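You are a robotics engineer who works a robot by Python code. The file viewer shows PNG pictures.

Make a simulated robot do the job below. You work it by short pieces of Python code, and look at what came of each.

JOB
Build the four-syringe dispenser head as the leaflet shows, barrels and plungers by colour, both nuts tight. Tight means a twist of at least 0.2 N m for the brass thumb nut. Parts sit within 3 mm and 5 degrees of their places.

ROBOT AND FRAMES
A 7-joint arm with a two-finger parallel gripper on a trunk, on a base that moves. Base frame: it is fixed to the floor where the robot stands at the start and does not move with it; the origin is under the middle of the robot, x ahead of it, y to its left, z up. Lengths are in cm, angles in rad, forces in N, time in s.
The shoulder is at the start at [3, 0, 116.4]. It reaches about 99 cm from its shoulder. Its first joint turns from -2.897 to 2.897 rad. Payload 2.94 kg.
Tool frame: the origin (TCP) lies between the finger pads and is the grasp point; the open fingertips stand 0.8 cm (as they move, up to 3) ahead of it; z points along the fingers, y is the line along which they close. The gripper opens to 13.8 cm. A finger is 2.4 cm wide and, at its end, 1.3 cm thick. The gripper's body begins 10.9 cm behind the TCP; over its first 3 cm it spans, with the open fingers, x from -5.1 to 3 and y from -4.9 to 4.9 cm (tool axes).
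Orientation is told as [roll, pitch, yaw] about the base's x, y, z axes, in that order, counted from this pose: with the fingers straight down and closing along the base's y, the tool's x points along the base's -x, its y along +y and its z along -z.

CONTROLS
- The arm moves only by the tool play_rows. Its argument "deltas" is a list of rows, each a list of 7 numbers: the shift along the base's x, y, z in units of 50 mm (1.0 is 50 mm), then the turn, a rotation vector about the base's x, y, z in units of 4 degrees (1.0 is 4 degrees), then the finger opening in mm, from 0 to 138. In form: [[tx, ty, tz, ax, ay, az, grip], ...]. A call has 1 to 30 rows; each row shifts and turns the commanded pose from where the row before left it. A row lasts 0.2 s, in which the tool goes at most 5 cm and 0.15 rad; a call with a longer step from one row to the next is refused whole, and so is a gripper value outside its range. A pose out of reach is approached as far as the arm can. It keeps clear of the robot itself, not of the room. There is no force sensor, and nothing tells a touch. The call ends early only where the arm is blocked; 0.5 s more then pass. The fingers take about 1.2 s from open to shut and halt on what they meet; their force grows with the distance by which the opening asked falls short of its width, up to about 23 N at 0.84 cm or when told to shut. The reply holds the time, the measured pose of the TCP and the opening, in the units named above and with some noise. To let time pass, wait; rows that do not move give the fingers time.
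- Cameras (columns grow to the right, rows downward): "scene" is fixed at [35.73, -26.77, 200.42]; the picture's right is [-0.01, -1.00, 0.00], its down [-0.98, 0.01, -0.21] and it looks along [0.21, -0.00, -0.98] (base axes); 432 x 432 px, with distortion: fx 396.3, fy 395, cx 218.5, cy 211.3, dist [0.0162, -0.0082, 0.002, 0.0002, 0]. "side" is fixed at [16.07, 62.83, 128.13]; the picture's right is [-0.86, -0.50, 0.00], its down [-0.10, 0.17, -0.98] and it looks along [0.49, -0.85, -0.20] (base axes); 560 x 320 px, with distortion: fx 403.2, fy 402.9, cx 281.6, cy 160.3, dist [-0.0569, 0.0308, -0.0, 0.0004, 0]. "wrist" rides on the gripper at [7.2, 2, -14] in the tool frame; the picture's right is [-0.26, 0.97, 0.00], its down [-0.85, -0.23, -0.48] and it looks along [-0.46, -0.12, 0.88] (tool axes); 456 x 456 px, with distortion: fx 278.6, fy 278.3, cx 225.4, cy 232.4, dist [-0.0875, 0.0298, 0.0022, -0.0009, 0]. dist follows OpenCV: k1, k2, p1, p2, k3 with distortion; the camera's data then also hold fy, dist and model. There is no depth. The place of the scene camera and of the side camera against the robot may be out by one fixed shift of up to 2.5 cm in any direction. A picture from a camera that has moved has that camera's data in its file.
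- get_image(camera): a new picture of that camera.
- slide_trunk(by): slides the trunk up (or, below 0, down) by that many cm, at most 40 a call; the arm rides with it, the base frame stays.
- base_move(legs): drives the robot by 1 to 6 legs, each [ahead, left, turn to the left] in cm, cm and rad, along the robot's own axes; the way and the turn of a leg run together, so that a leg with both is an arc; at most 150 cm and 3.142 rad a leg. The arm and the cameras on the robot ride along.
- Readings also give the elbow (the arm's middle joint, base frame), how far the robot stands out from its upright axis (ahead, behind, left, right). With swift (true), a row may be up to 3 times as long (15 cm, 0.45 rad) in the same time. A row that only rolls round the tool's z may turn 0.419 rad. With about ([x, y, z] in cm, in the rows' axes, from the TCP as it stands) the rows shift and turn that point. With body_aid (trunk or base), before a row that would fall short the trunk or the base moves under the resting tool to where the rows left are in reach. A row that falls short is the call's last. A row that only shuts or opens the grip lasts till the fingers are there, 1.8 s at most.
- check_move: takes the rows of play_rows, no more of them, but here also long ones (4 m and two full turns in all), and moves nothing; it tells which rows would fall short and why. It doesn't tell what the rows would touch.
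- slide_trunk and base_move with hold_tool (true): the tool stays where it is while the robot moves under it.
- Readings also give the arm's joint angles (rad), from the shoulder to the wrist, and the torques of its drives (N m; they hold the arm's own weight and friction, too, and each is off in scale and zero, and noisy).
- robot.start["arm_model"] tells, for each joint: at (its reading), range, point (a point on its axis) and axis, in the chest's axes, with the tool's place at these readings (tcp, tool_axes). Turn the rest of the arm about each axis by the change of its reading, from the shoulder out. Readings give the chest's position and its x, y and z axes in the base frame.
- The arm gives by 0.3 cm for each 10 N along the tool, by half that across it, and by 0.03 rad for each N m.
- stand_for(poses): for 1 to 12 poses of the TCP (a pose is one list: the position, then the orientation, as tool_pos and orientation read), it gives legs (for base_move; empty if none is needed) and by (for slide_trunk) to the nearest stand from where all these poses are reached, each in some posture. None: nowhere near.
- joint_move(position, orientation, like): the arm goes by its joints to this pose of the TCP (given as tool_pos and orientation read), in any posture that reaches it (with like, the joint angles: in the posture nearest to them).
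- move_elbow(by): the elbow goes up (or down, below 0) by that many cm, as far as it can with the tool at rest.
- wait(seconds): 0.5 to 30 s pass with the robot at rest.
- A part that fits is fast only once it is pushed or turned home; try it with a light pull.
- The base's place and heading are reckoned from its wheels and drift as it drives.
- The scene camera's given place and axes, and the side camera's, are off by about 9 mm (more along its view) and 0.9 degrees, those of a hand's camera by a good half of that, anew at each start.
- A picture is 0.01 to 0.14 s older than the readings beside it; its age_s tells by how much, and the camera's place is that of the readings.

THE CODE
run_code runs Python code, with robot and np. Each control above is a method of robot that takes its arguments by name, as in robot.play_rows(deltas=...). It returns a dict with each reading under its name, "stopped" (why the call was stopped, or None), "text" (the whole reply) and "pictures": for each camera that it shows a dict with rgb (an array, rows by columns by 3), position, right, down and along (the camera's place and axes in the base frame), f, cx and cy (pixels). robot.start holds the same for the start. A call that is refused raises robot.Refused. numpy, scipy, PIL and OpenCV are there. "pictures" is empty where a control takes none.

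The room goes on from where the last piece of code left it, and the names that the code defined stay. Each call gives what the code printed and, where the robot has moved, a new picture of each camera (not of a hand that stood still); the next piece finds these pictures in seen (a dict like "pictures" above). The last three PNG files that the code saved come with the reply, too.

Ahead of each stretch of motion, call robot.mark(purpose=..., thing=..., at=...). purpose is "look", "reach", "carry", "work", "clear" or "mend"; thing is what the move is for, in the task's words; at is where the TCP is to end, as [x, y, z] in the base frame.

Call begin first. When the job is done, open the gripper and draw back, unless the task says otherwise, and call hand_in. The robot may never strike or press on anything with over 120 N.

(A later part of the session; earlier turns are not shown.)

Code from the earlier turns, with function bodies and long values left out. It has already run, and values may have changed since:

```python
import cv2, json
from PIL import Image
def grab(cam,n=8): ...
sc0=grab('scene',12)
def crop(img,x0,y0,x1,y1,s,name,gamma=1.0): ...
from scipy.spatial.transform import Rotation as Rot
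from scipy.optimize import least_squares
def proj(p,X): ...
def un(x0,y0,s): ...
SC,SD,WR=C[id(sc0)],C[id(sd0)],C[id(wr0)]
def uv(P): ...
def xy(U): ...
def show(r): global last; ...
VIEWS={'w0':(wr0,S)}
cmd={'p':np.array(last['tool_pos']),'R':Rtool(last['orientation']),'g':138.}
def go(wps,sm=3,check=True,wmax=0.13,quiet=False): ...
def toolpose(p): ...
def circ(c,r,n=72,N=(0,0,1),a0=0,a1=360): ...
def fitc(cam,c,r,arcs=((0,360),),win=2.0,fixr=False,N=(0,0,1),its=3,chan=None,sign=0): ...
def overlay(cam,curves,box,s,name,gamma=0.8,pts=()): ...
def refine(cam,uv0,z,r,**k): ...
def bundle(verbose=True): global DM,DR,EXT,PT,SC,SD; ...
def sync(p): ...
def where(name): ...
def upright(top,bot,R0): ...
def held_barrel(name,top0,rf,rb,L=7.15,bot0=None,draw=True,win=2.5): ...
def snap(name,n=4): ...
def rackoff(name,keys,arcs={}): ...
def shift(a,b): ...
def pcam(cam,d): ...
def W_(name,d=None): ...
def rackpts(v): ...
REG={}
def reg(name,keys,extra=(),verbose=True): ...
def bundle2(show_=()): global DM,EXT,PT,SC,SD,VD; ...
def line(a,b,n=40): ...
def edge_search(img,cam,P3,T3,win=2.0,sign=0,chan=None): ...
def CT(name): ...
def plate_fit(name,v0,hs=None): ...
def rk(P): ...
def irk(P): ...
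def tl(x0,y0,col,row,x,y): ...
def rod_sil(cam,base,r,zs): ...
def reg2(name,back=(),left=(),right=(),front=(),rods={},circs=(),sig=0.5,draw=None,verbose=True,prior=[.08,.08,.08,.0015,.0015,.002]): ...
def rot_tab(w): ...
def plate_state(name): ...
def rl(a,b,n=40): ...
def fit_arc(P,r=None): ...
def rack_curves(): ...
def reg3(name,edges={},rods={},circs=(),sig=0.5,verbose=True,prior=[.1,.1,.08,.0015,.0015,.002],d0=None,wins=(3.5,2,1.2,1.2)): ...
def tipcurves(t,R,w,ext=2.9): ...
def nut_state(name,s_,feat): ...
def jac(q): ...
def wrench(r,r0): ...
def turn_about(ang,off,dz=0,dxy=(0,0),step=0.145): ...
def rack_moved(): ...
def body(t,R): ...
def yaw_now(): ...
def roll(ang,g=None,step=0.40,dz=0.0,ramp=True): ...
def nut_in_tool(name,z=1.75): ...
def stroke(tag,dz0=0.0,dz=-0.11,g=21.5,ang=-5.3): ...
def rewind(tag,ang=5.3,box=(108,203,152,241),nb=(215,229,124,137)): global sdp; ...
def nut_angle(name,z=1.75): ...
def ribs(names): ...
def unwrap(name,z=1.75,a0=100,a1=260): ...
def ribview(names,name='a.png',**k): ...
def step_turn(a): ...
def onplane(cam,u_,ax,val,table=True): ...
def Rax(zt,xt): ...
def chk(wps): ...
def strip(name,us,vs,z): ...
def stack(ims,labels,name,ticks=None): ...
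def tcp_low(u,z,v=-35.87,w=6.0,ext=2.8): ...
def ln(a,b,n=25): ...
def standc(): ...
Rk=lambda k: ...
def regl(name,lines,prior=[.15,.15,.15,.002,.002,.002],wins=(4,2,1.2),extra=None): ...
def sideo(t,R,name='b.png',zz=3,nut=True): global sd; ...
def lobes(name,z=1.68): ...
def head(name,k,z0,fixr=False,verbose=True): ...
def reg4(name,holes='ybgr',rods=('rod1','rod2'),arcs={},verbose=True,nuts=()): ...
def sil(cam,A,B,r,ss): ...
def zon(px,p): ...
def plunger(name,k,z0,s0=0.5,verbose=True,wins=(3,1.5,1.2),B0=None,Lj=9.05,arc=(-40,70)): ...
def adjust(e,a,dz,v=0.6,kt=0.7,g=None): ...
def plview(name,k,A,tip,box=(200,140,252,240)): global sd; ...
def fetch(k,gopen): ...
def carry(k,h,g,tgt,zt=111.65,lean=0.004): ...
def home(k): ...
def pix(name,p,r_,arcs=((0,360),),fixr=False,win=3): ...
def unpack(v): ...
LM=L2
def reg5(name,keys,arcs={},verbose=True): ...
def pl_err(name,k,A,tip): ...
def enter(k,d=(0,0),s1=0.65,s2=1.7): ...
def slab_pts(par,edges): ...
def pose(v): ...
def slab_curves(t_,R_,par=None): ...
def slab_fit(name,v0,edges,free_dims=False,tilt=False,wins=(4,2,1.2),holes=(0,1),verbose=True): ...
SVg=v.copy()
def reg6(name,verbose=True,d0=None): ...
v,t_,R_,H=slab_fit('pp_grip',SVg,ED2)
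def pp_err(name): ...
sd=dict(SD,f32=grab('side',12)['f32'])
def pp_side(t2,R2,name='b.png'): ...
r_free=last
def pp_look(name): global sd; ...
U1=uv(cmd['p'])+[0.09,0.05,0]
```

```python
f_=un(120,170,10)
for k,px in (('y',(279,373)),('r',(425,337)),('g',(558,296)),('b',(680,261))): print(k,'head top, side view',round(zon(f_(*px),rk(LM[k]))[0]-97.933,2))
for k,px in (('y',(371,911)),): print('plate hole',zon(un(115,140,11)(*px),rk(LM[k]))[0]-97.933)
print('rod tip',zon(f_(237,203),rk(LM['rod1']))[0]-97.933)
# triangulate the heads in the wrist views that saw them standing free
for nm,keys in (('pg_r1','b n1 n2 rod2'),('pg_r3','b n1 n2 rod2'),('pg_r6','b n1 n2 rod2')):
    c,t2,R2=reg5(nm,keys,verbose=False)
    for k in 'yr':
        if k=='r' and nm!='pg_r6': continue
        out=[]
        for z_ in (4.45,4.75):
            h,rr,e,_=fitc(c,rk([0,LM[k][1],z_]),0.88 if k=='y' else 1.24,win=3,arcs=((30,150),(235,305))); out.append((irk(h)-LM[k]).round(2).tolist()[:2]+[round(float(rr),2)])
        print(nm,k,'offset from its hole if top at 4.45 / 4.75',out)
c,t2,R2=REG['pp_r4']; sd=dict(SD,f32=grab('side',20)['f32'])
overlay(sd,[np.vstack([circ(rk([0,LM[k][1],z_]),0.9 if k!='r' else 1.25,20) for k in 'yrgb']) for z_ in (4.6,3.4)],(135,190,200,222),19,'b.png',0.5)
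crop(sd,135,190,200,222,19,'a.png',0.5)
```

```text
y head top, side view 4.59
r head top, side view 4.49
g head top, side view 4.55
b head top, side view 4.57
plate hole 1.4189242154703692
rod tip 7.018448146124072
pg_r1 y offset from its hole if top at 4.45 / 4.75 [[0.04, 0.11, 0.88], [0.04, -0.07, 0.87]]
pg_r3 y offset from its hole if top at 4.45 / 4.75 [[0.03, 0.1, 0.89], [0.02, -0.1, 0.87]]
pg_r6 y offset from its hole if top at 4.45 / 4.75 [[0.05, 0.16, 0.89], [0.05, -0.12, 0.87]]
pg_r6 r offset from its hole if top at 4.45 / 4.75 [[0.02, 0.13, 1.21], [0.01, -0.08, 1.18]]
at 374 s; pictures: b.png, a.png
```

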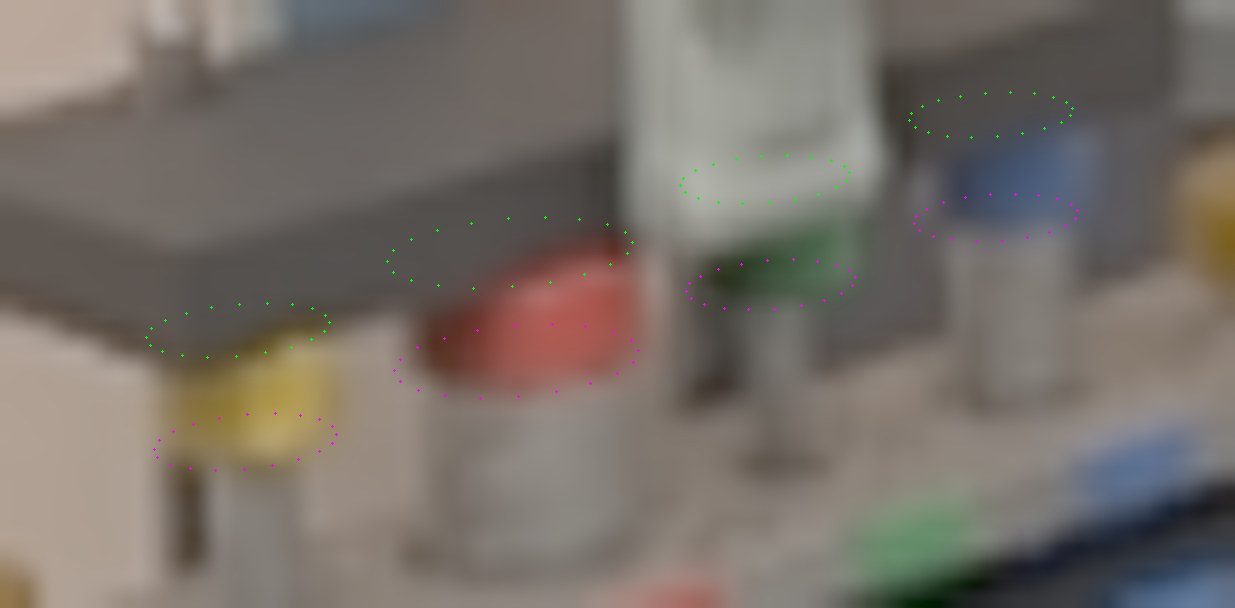

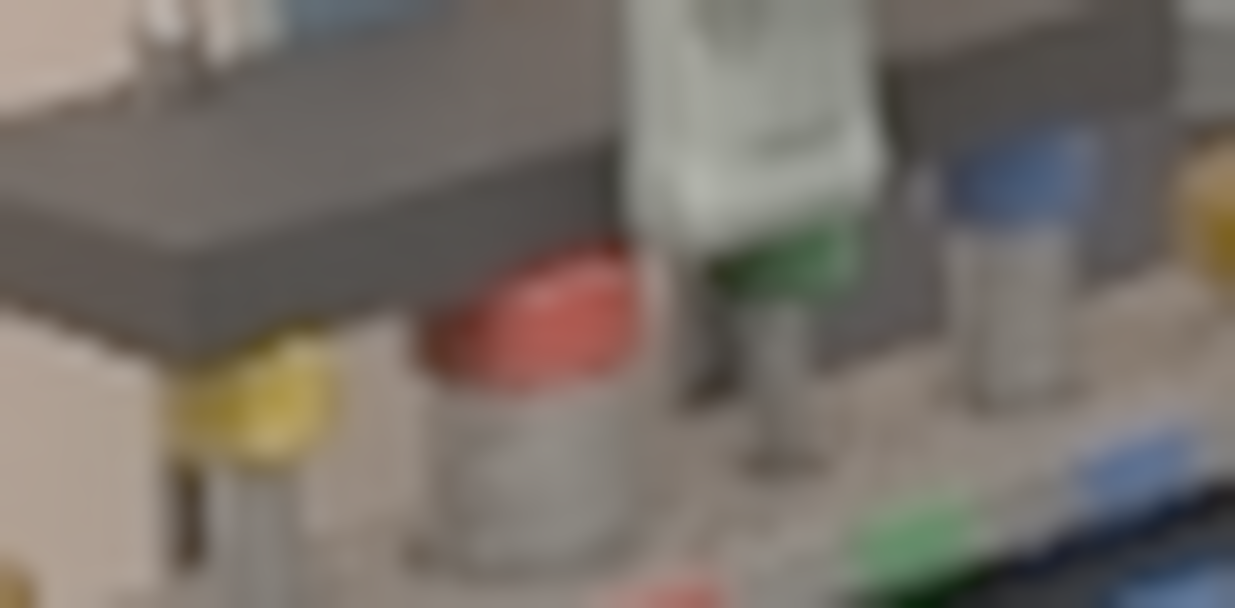

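```python
U0=uv(cmd['p']); U0[2]=105.35; sd_in=sd
robot.mark(purpose='clear',thing='push plate',at=xy(U0+[0,0,3.5]).tolist())
go([(U0,None,60,1),(None,None,72,1)],sm=1,quiet=True); snap('pp_open',6)
sd=dict(SD,f32=grab('side',16)['f32']); print(last['gripper_width'])
for nm,b in (('back-left corner',(192,208,122,134)),('front-left corner',(198,212,138,150)),('right end',(184,198,186,202))): print(nm,shift(sd_in['f32'][b[0]:b[1],b[2]:b[3]],sd['f32'][b[0]:b[1],b[2]:b[3]]))
crop(sd,110,160,220,250,10,'b.png',0.6); crop(W_('pp_open'),120,60,320,320,4.4,'a.png',0.55)
```

```text
7.2
back-left corner (array([0.11, 0.83], dtype=float32), 0.996)
front-left corner (array([-0.07, -0.42], dtype=float32), 0.951)
right end (array([-0.22,  0.01], dtype=float32), 0.988)
at 375 s; pictures: scene, wrist, side, b.png, a.png
```

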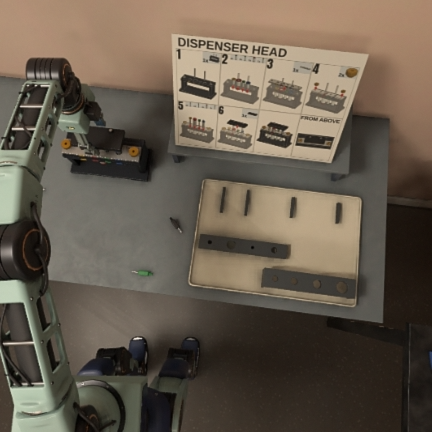

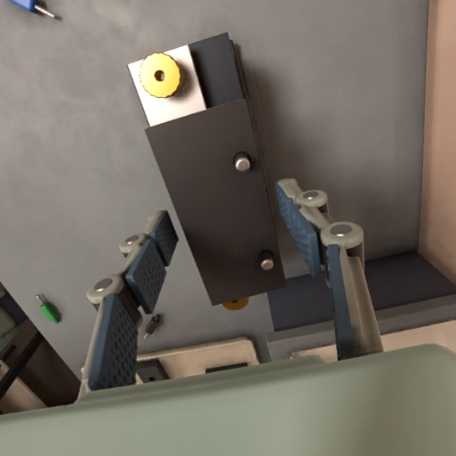

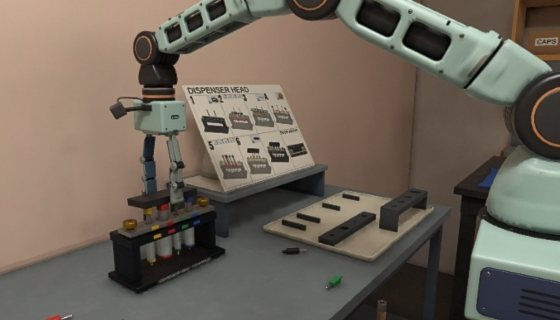

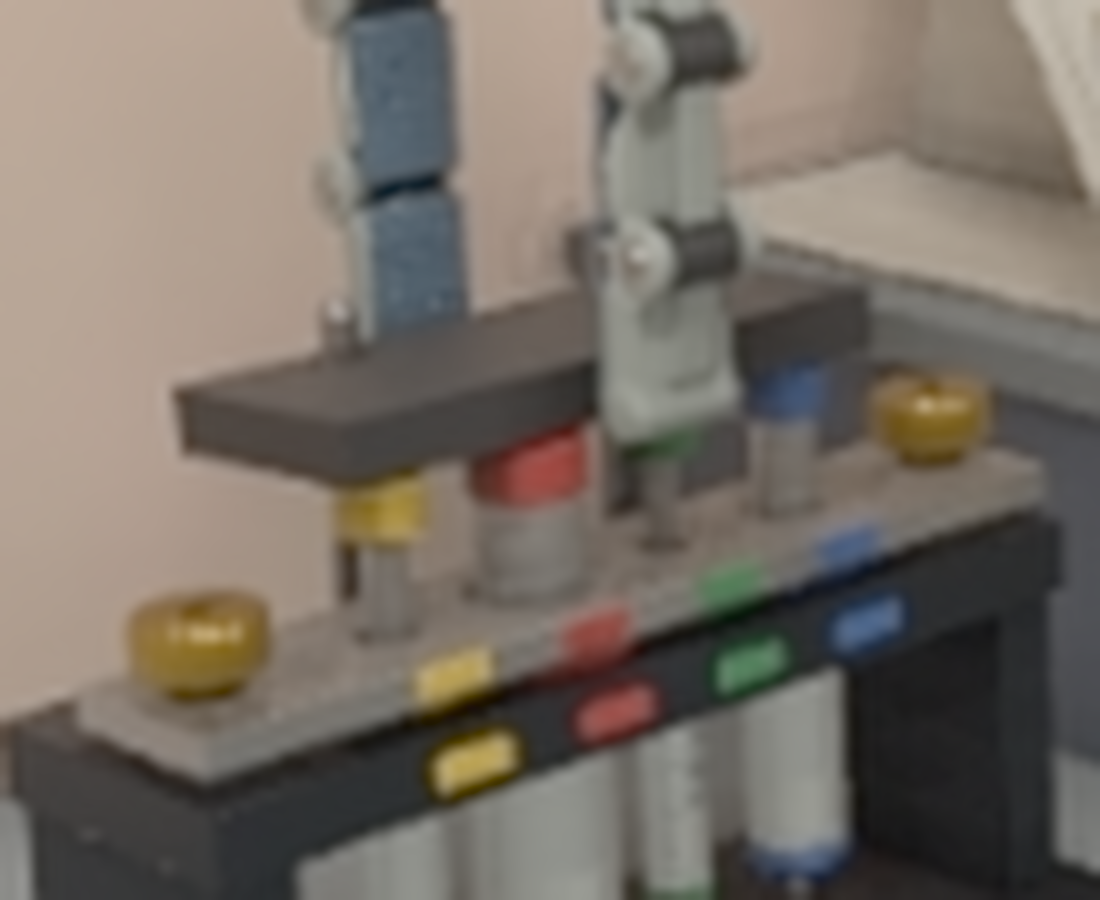

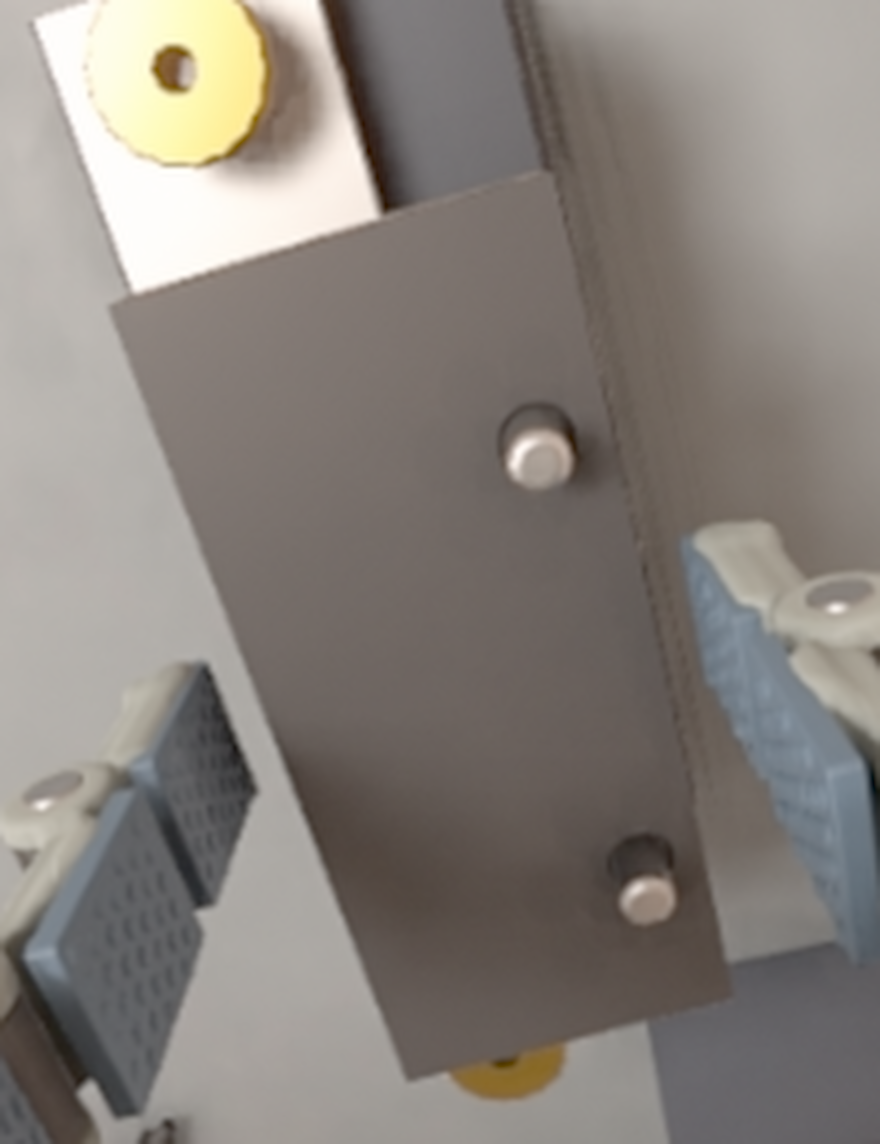

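```python
U0=uv(cmd['p']); sd_o=sd
robot.mark(purpose='clear',thing='push plate',at=xy(U0+[-6,0,10]).tolist())
go([(U0+[0,0,3.0],None,None,1.3),(U0+[-1.5,0,7.5],None,None,2.4),(U0+[-6,0,10],None,80,2.6)],sm=3); snap('end1',10)
sd=dict(SD,f32=grab('side',20)['f32'])
def corners(a,b_):
    for nm,b in (('back-left corner',(192,208,122,134)),('front-left corner',(198,212,138,150)),('right end',(184,198,186,202))): print('  ',nm,shift(a['f32'][b[0]:b[1],b[2]:b[3]],b_['f32'][b[0]:b[1],b[2]:b[3]]))
print('vs held level'); corners(sd_in,sd); print('vs just released'); corners(sd_o,sd)
crop(sd,100,170,235,295,8.5,'b.png',0.6); crop(W_('end1'),0,0,456,456,2.4,'a.png',0.6)
```

```text
t 377.4 uvz [ 71.196  15.059 115.59 ] ori [-0.002, 0.008, -1.689] w 7.96 stopped None
  q [-0.211, 0.693, -0.204, 1.162, 0.141, 1.3, 1.702] 
  tau [-0.41, -18.88, -1.16, -7.95, 0.02, 0.14, -0.04] chest [9.72, 0.68, 123.23] base [9.73, 0.8, -0.005]
  rows 9 meas-cmd [-0.134 -0.306  0.24 ] [0.006 0.001 0.005]
vs held level
   back-left corner (array([0.06, 0.83], dtype=float32), 0.998)
   front-left corner (array([ 0.02, -0.36], dtype=float32), 0.975)
   right end (array([ 0.05, -0.08], dtype=float32), 0.987)
vs just released
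   back-left corner (array([-0.03,  0.01], dtype=float32), 0.999)
   front-left corner (array([0.1 , 0.02], dtype=float32), 0.99)
   right end (array([ 0.11, -0.02], dtype=float32), 0.992)
at 377 s; pictures: scene, wrist, side, b.png, a.png
```

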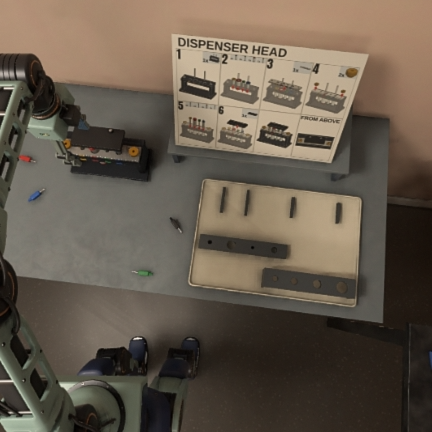

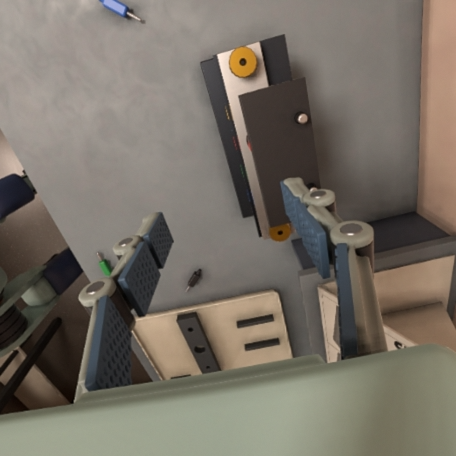

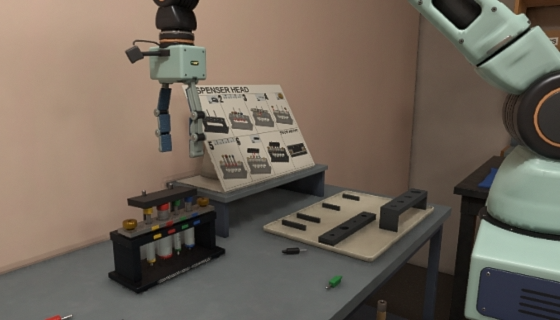

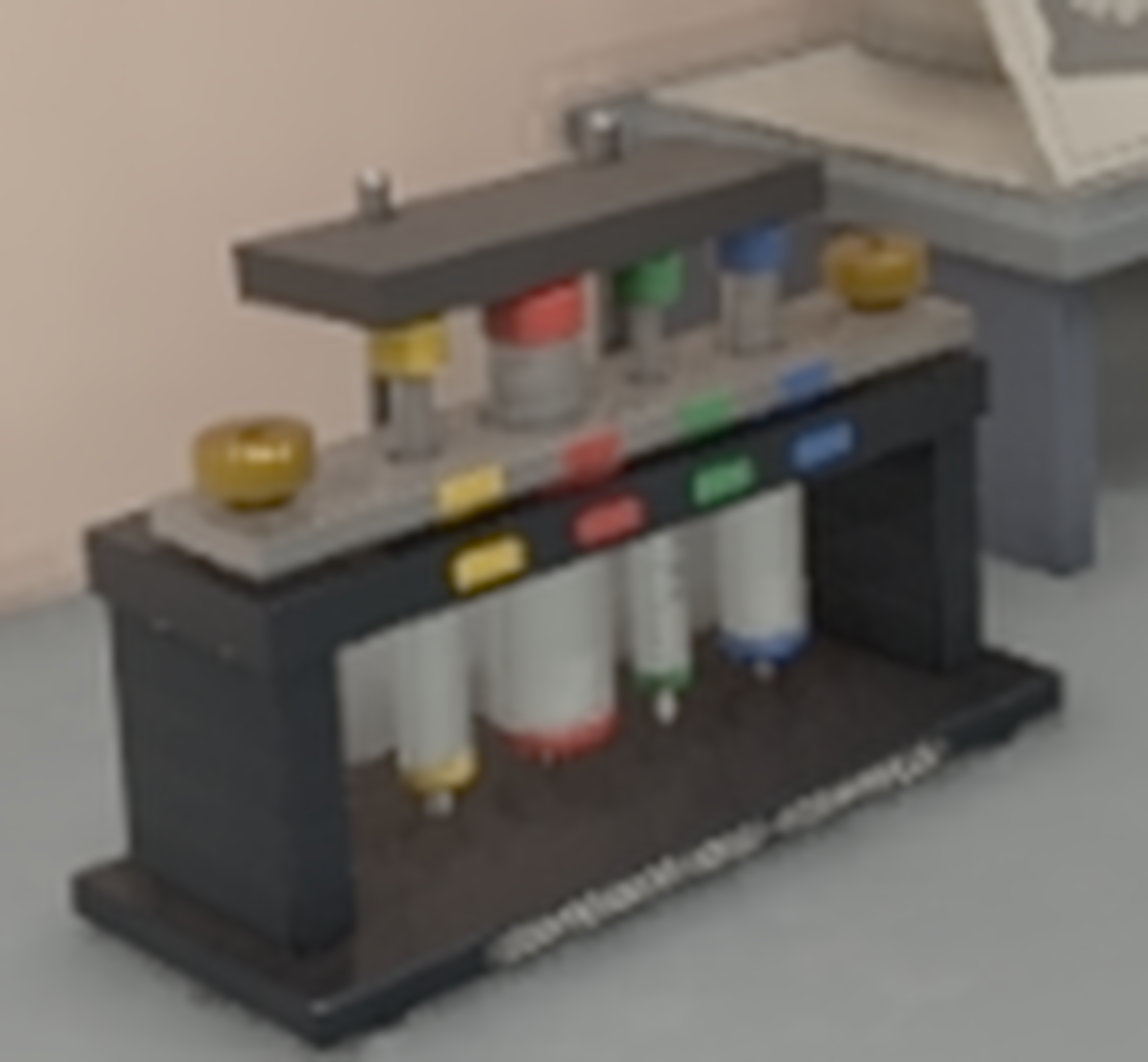

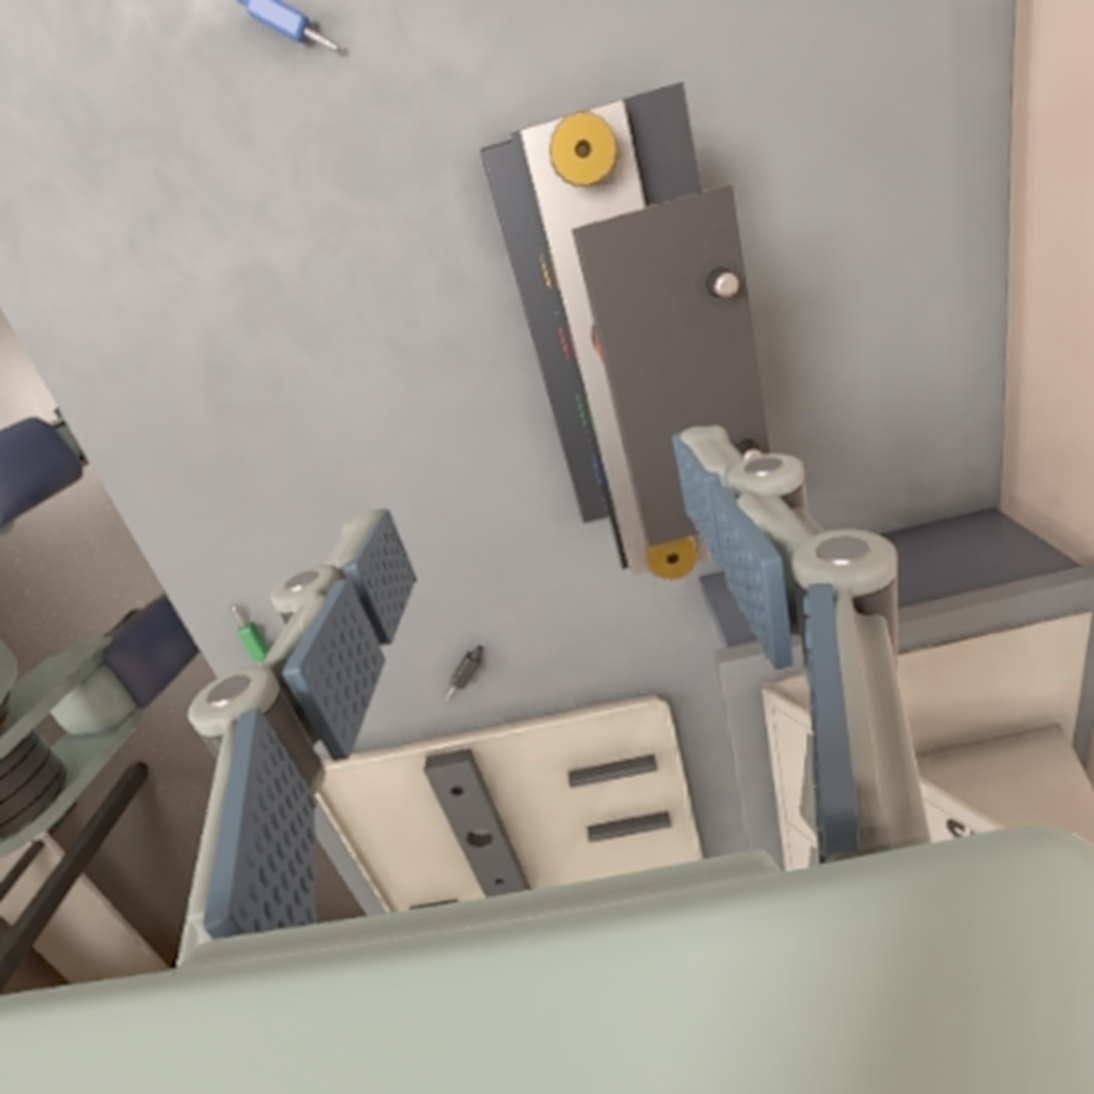

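```python
def side_slab(img,edges):
    cam=dict(SD,f32=img['f32']); v=np.array([1.72,0.0,5.92,0,0,0.]); v0=v.copy()
    def W(v,P): 
        Rr=Rot.from_rotvec(v[3:]).as_matrix()@np.diag([-1,-1,1.]); return rk(P@Rr.T+v[:3])
    P,Tn,G=slab_pts((5.72,13.05,1.2),edges)
    for w_ in (2.2,1.3,1.2):
        X=W(v,P); E_,n,ok=edge_search(cam['f32'],cam,X,W(v,P+Tn)-X,win=w_)
        s=least_squares(lambda v:np.r_[np.sum((proj(cam,W(v,P))-E_)*n,1)[ok]/0.25,(v-v0)/[.08,.08,.5,.2,.2,.01]],v,loss='soft_l1'); v=s.x
    return v,W(v,P),cam
EDS=[('rt',(0.05,0.95)),('rb',(0.05,0.85)),('ht',(0.03,0.17)),('pt',(0.05,0.33)),('pb',(0.2,0.28)),('pt',(0.72,0.95))]
for nm,im in (('held',sd_in),('free',sd)):
    v_,X,cam=side_slab(im,EDS); print(nm,'top centre (rack)',v_[:3],'tilt about u, v and turn (deg)',np.degrees(v_[3:]).round(2))
overlay(cam,[X],(118,180,205,215),14,'b.png',0.6)
sc=grab('scene',8); Image.fromarray(np.hstack([cv2.resize(sc0['rgb'],None,fx=1.6,fy=1.6,interpolation=cv2.INTER_CUBIC),cv2.resize(sc['rgb'],None,fx=1.6,fy=1.6,interpolation=cv2.INTER_CUBIC)])).save('a.png'); rack_moved()
for nm,b in (('stand',(262,305,255,362)),('tray corner',(176,205,335,368)),('block',(230,262,195,292)),('leaflet',(40,160,175,360))): print(nm,shift(sc0['f32'][b[0]:b[1],b[2]:b[3]],sc['f32'][b[0]:b[1],b[2]:b[3]]))
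```

```text
held top centre (rack) [1.711 0.042 5.962] tilt about u, v and turn (deg) [ 0.56 -0.14  0.8 ]
free top centre (rack) [1.722 0.083 5.936] tilt about u, v and turn (deg) [0.54 3.66 0.6 ]
side base L (array([ 0.2 , -0.05], dtype=float32), 0.998) base R (array([0.12, 0.06], dtype=float32), 0.997) scene R (array([0.18, 0.01], dtype=float32), 0.996)
stand (array([-0.57,  0.12], dtype=float32), 0.867)
tray corner (array([0.17, 0.01], dtype=float32), 0.996)
block (array([-1.29, -0.12], dtype=float32), 0.9)
leaflet (array([-0.01, -0.03], dtype=float32), 0.971)
at 377 s; pictures: b.png, a.png
```

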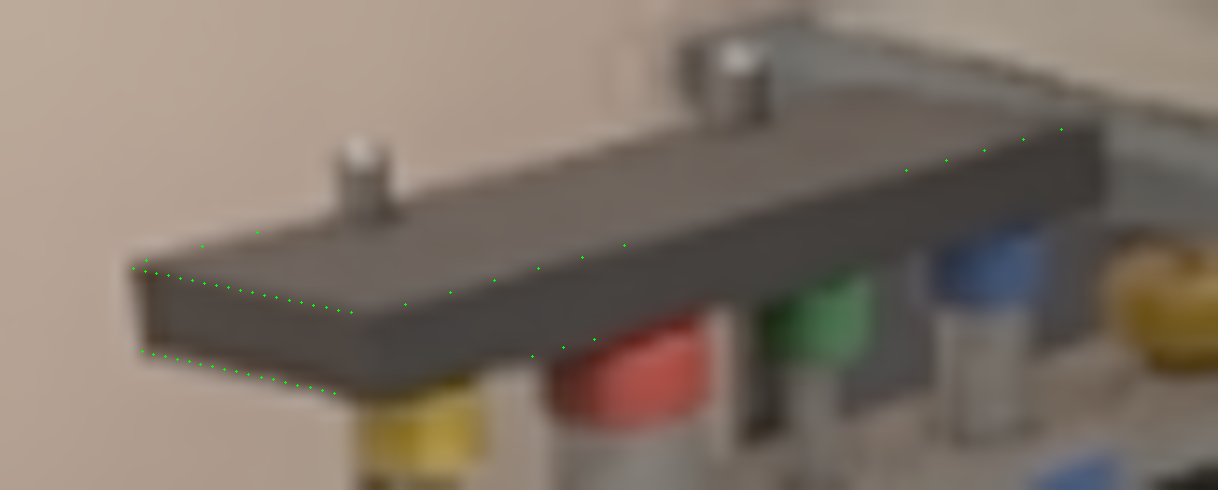

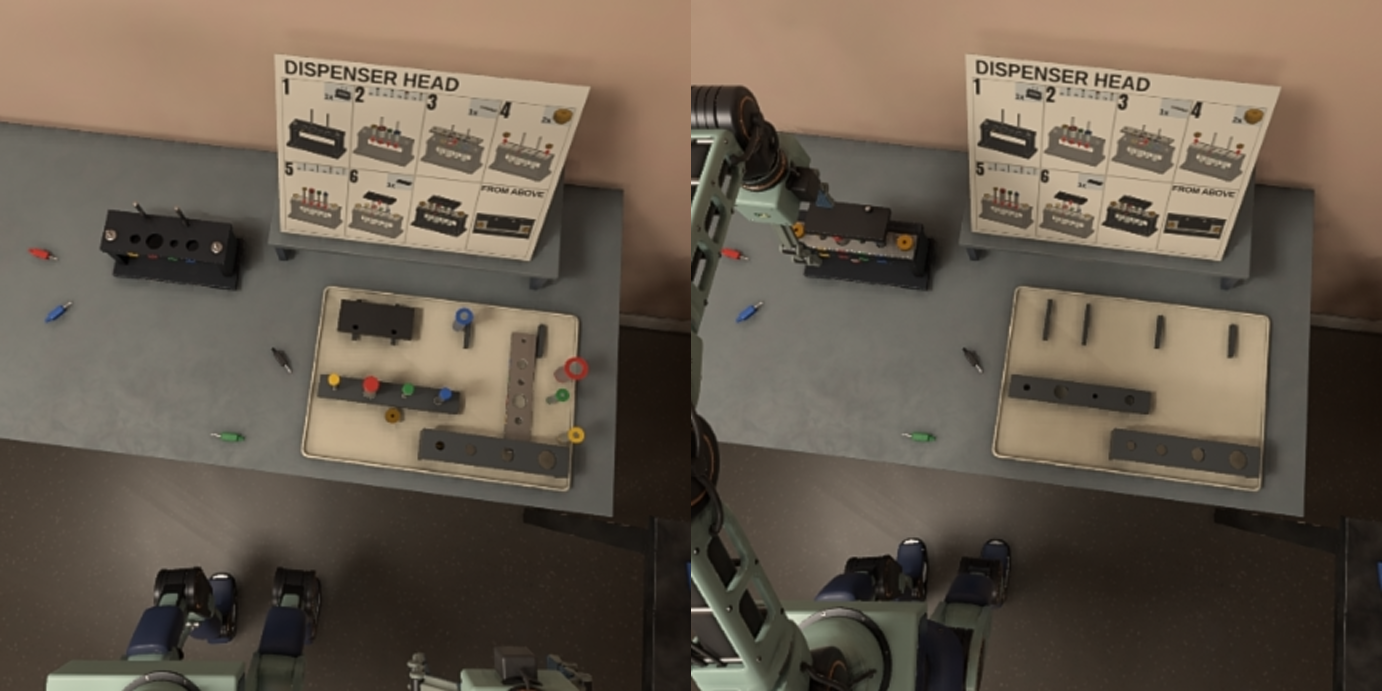

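```python
ED4=[('pt',(0.03,0.25)),('pt',(0.75,0.97)),('rt',(0.05,0.95)),('lt',(0.05,0.35)),('lt',(0.7,0.95)),('ht',(0.05,0.2))]
for nm in ('pp_r3','pp_r4','pp_open'):
    ct=CT(nm); vv=SVg[:6].copy(); B=np.array([[0,-1,0],[-1,0,0],[0,0,-1.]]); P,Tn,G=slab_pts((SVg[6],SVg[7],1.2),ED4)
    Wf=lambda v,P:P@(Rot.from_rotvec([v[4],v[5],v[3]]).as_matrix()@B).T+v[:3]
    for w_ in (4,2,1.2):
        X=Wf(vv,P); E_,n,ok=edge_search(ct['f32'],ct,X,Wf(vv,P+Tn)-X,win=w_)
        s=least_squares(lambda v:np.sum((proj(ct,Wf(v,P))-E_)*n,1)[ok],vv,loss='soft_l1',f_scale=0.2); vv=s.x
    t,R=toolpose(VIEWS[nm][0]); up=uv(R@Rot.from_rotvec([vv[4],vv[5],vv[3]]).as_matrix()@[0,0,-1.])
    print(nm,vv[:3],'lean toward u, v (deg)',np.degrees(up[:2]).round(2),'rms',np.median(np.abs(s.fun)).round(2),ok.sum())
sd_e=sd; r=robot.wait(seconds=8); sd=dict(SD,f32=grab('side',20)['f32']); print('after 8 s'); corners(sd_e,sd)
v_,X,cam=side_slab(sd,EDS); print('top centre (rack)',v_[:3],'tilt',np.degrees(v_[3:]).round(2))
```

```text
pp_r3 [0.047 0.002 1.746] lean toward u, v (deg) [0.06 0.07] rms 0.11 40
pp_r4 [0.052 0.008 1.734] lean toward u, v (deg) [0.48 0.4 ] rms 0.1 41
pp_open [-0.02   0.099  1.688] lean toward u, v (deg) [3.82 0.52] rms 0.11 41
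after 8 s
   back-left corner (array([-0.,  0.], dtype=float32), 1.0)
   front-left corner (array([-0., -0.], dtype=float32), 1.0)
   right end (array([-0.01, -0.01], dtype=float32), 1.0)
top centre (rack) [1.722 0.085 5.93 ] tilt [0.63 3.76 0.64]
at 385 s; pictures: scene, wrist, side
```

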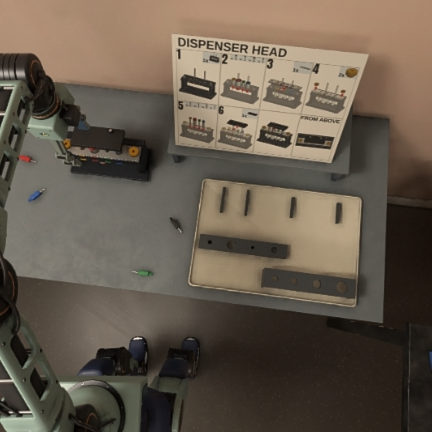

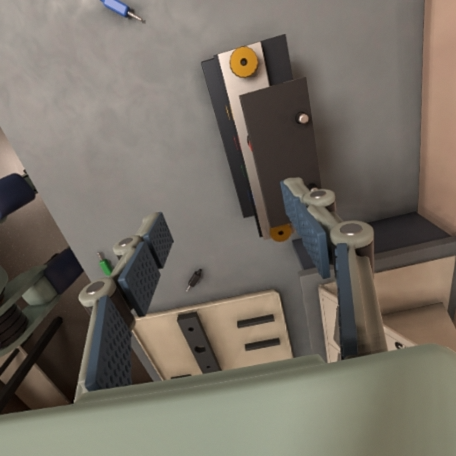

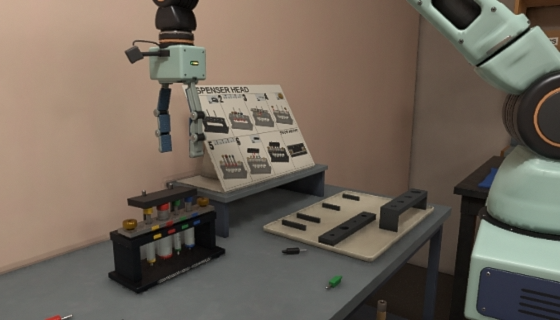

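```python
robot.mark(purpose='clear',thing='the finished dispenser head',at=xy([56,13,119]).tolist())
go([([56,13,119],None,None,3.5)],sm=3)
sd_e=sd; sd=dict(SD,f32=grab('side',12)['f32']); corners(sd_e,sd); crop(sd,100,170,235,295,8,'b.png',0.6)
sc=grab('scene',10); crop(sc,50,110,170,195,9,'a.png',0.6)
```

```text
t 387.3 uvz [ 55.788  12.773 119.29 ] ori [-0.001, 0.006, -1.687] w 7.96 stopped None
  q [-0.314, 0.227, -0.229, 1.772, 0.063, 1.15, 1.752] 
  tau [0.42, -12.12, -0.78, -7.97, 0.14, 0.11, -0.03] chest [9.72, 0.68, 123.23] base [9.72, 0.8, -0.005]
  rows 7 meas-cmd [-0.212 -0.227  0.29 ] [0.004 0.001 0.007]
   back-left corner (array([ 0.06, -0.  ], dtype=float32), 0.999)
   front-left corner (array([ 0.07, -0.05], dtype=float32), 0.997)
   right end (array([-0.42,  0.08], dtype=float32), 0.993)
at 387 s; pictures: scene, wrist, side, b.png, a.png
```

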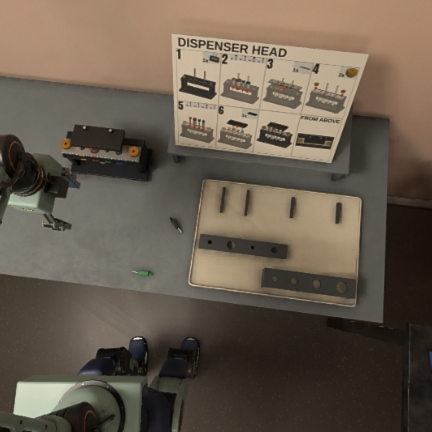

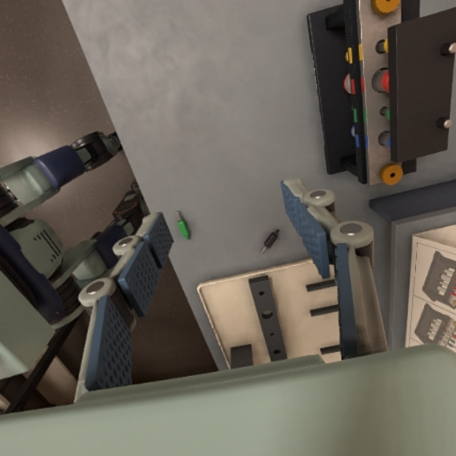

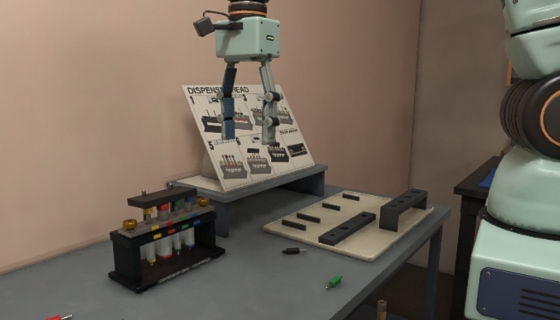

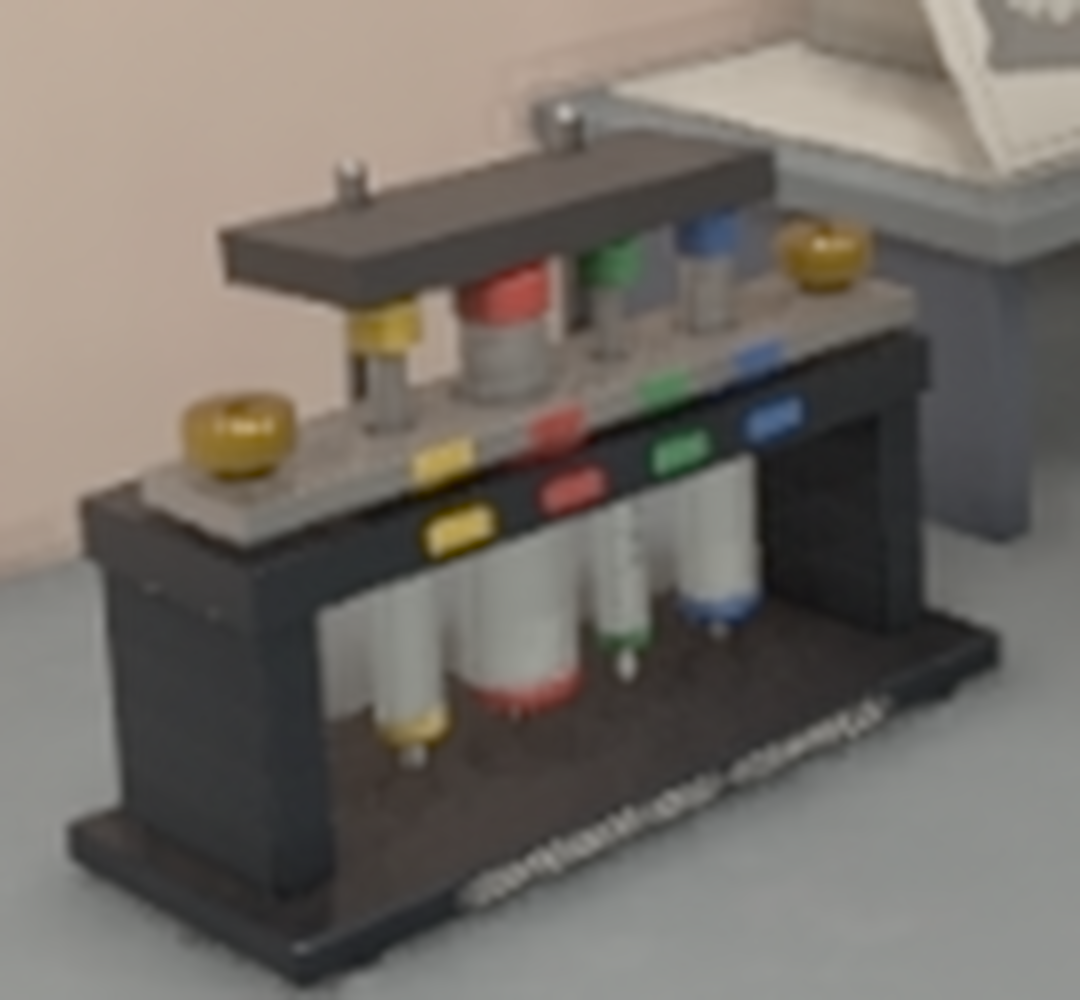

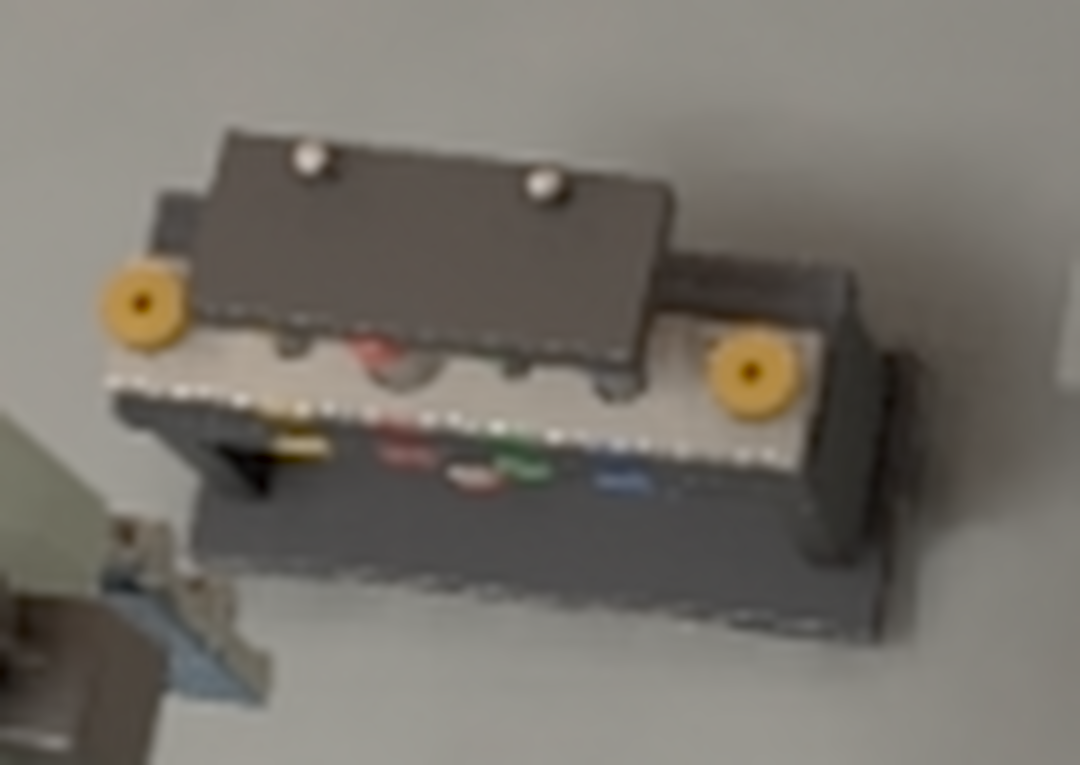

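Request:
hand_in()

```text
Handed in.
```

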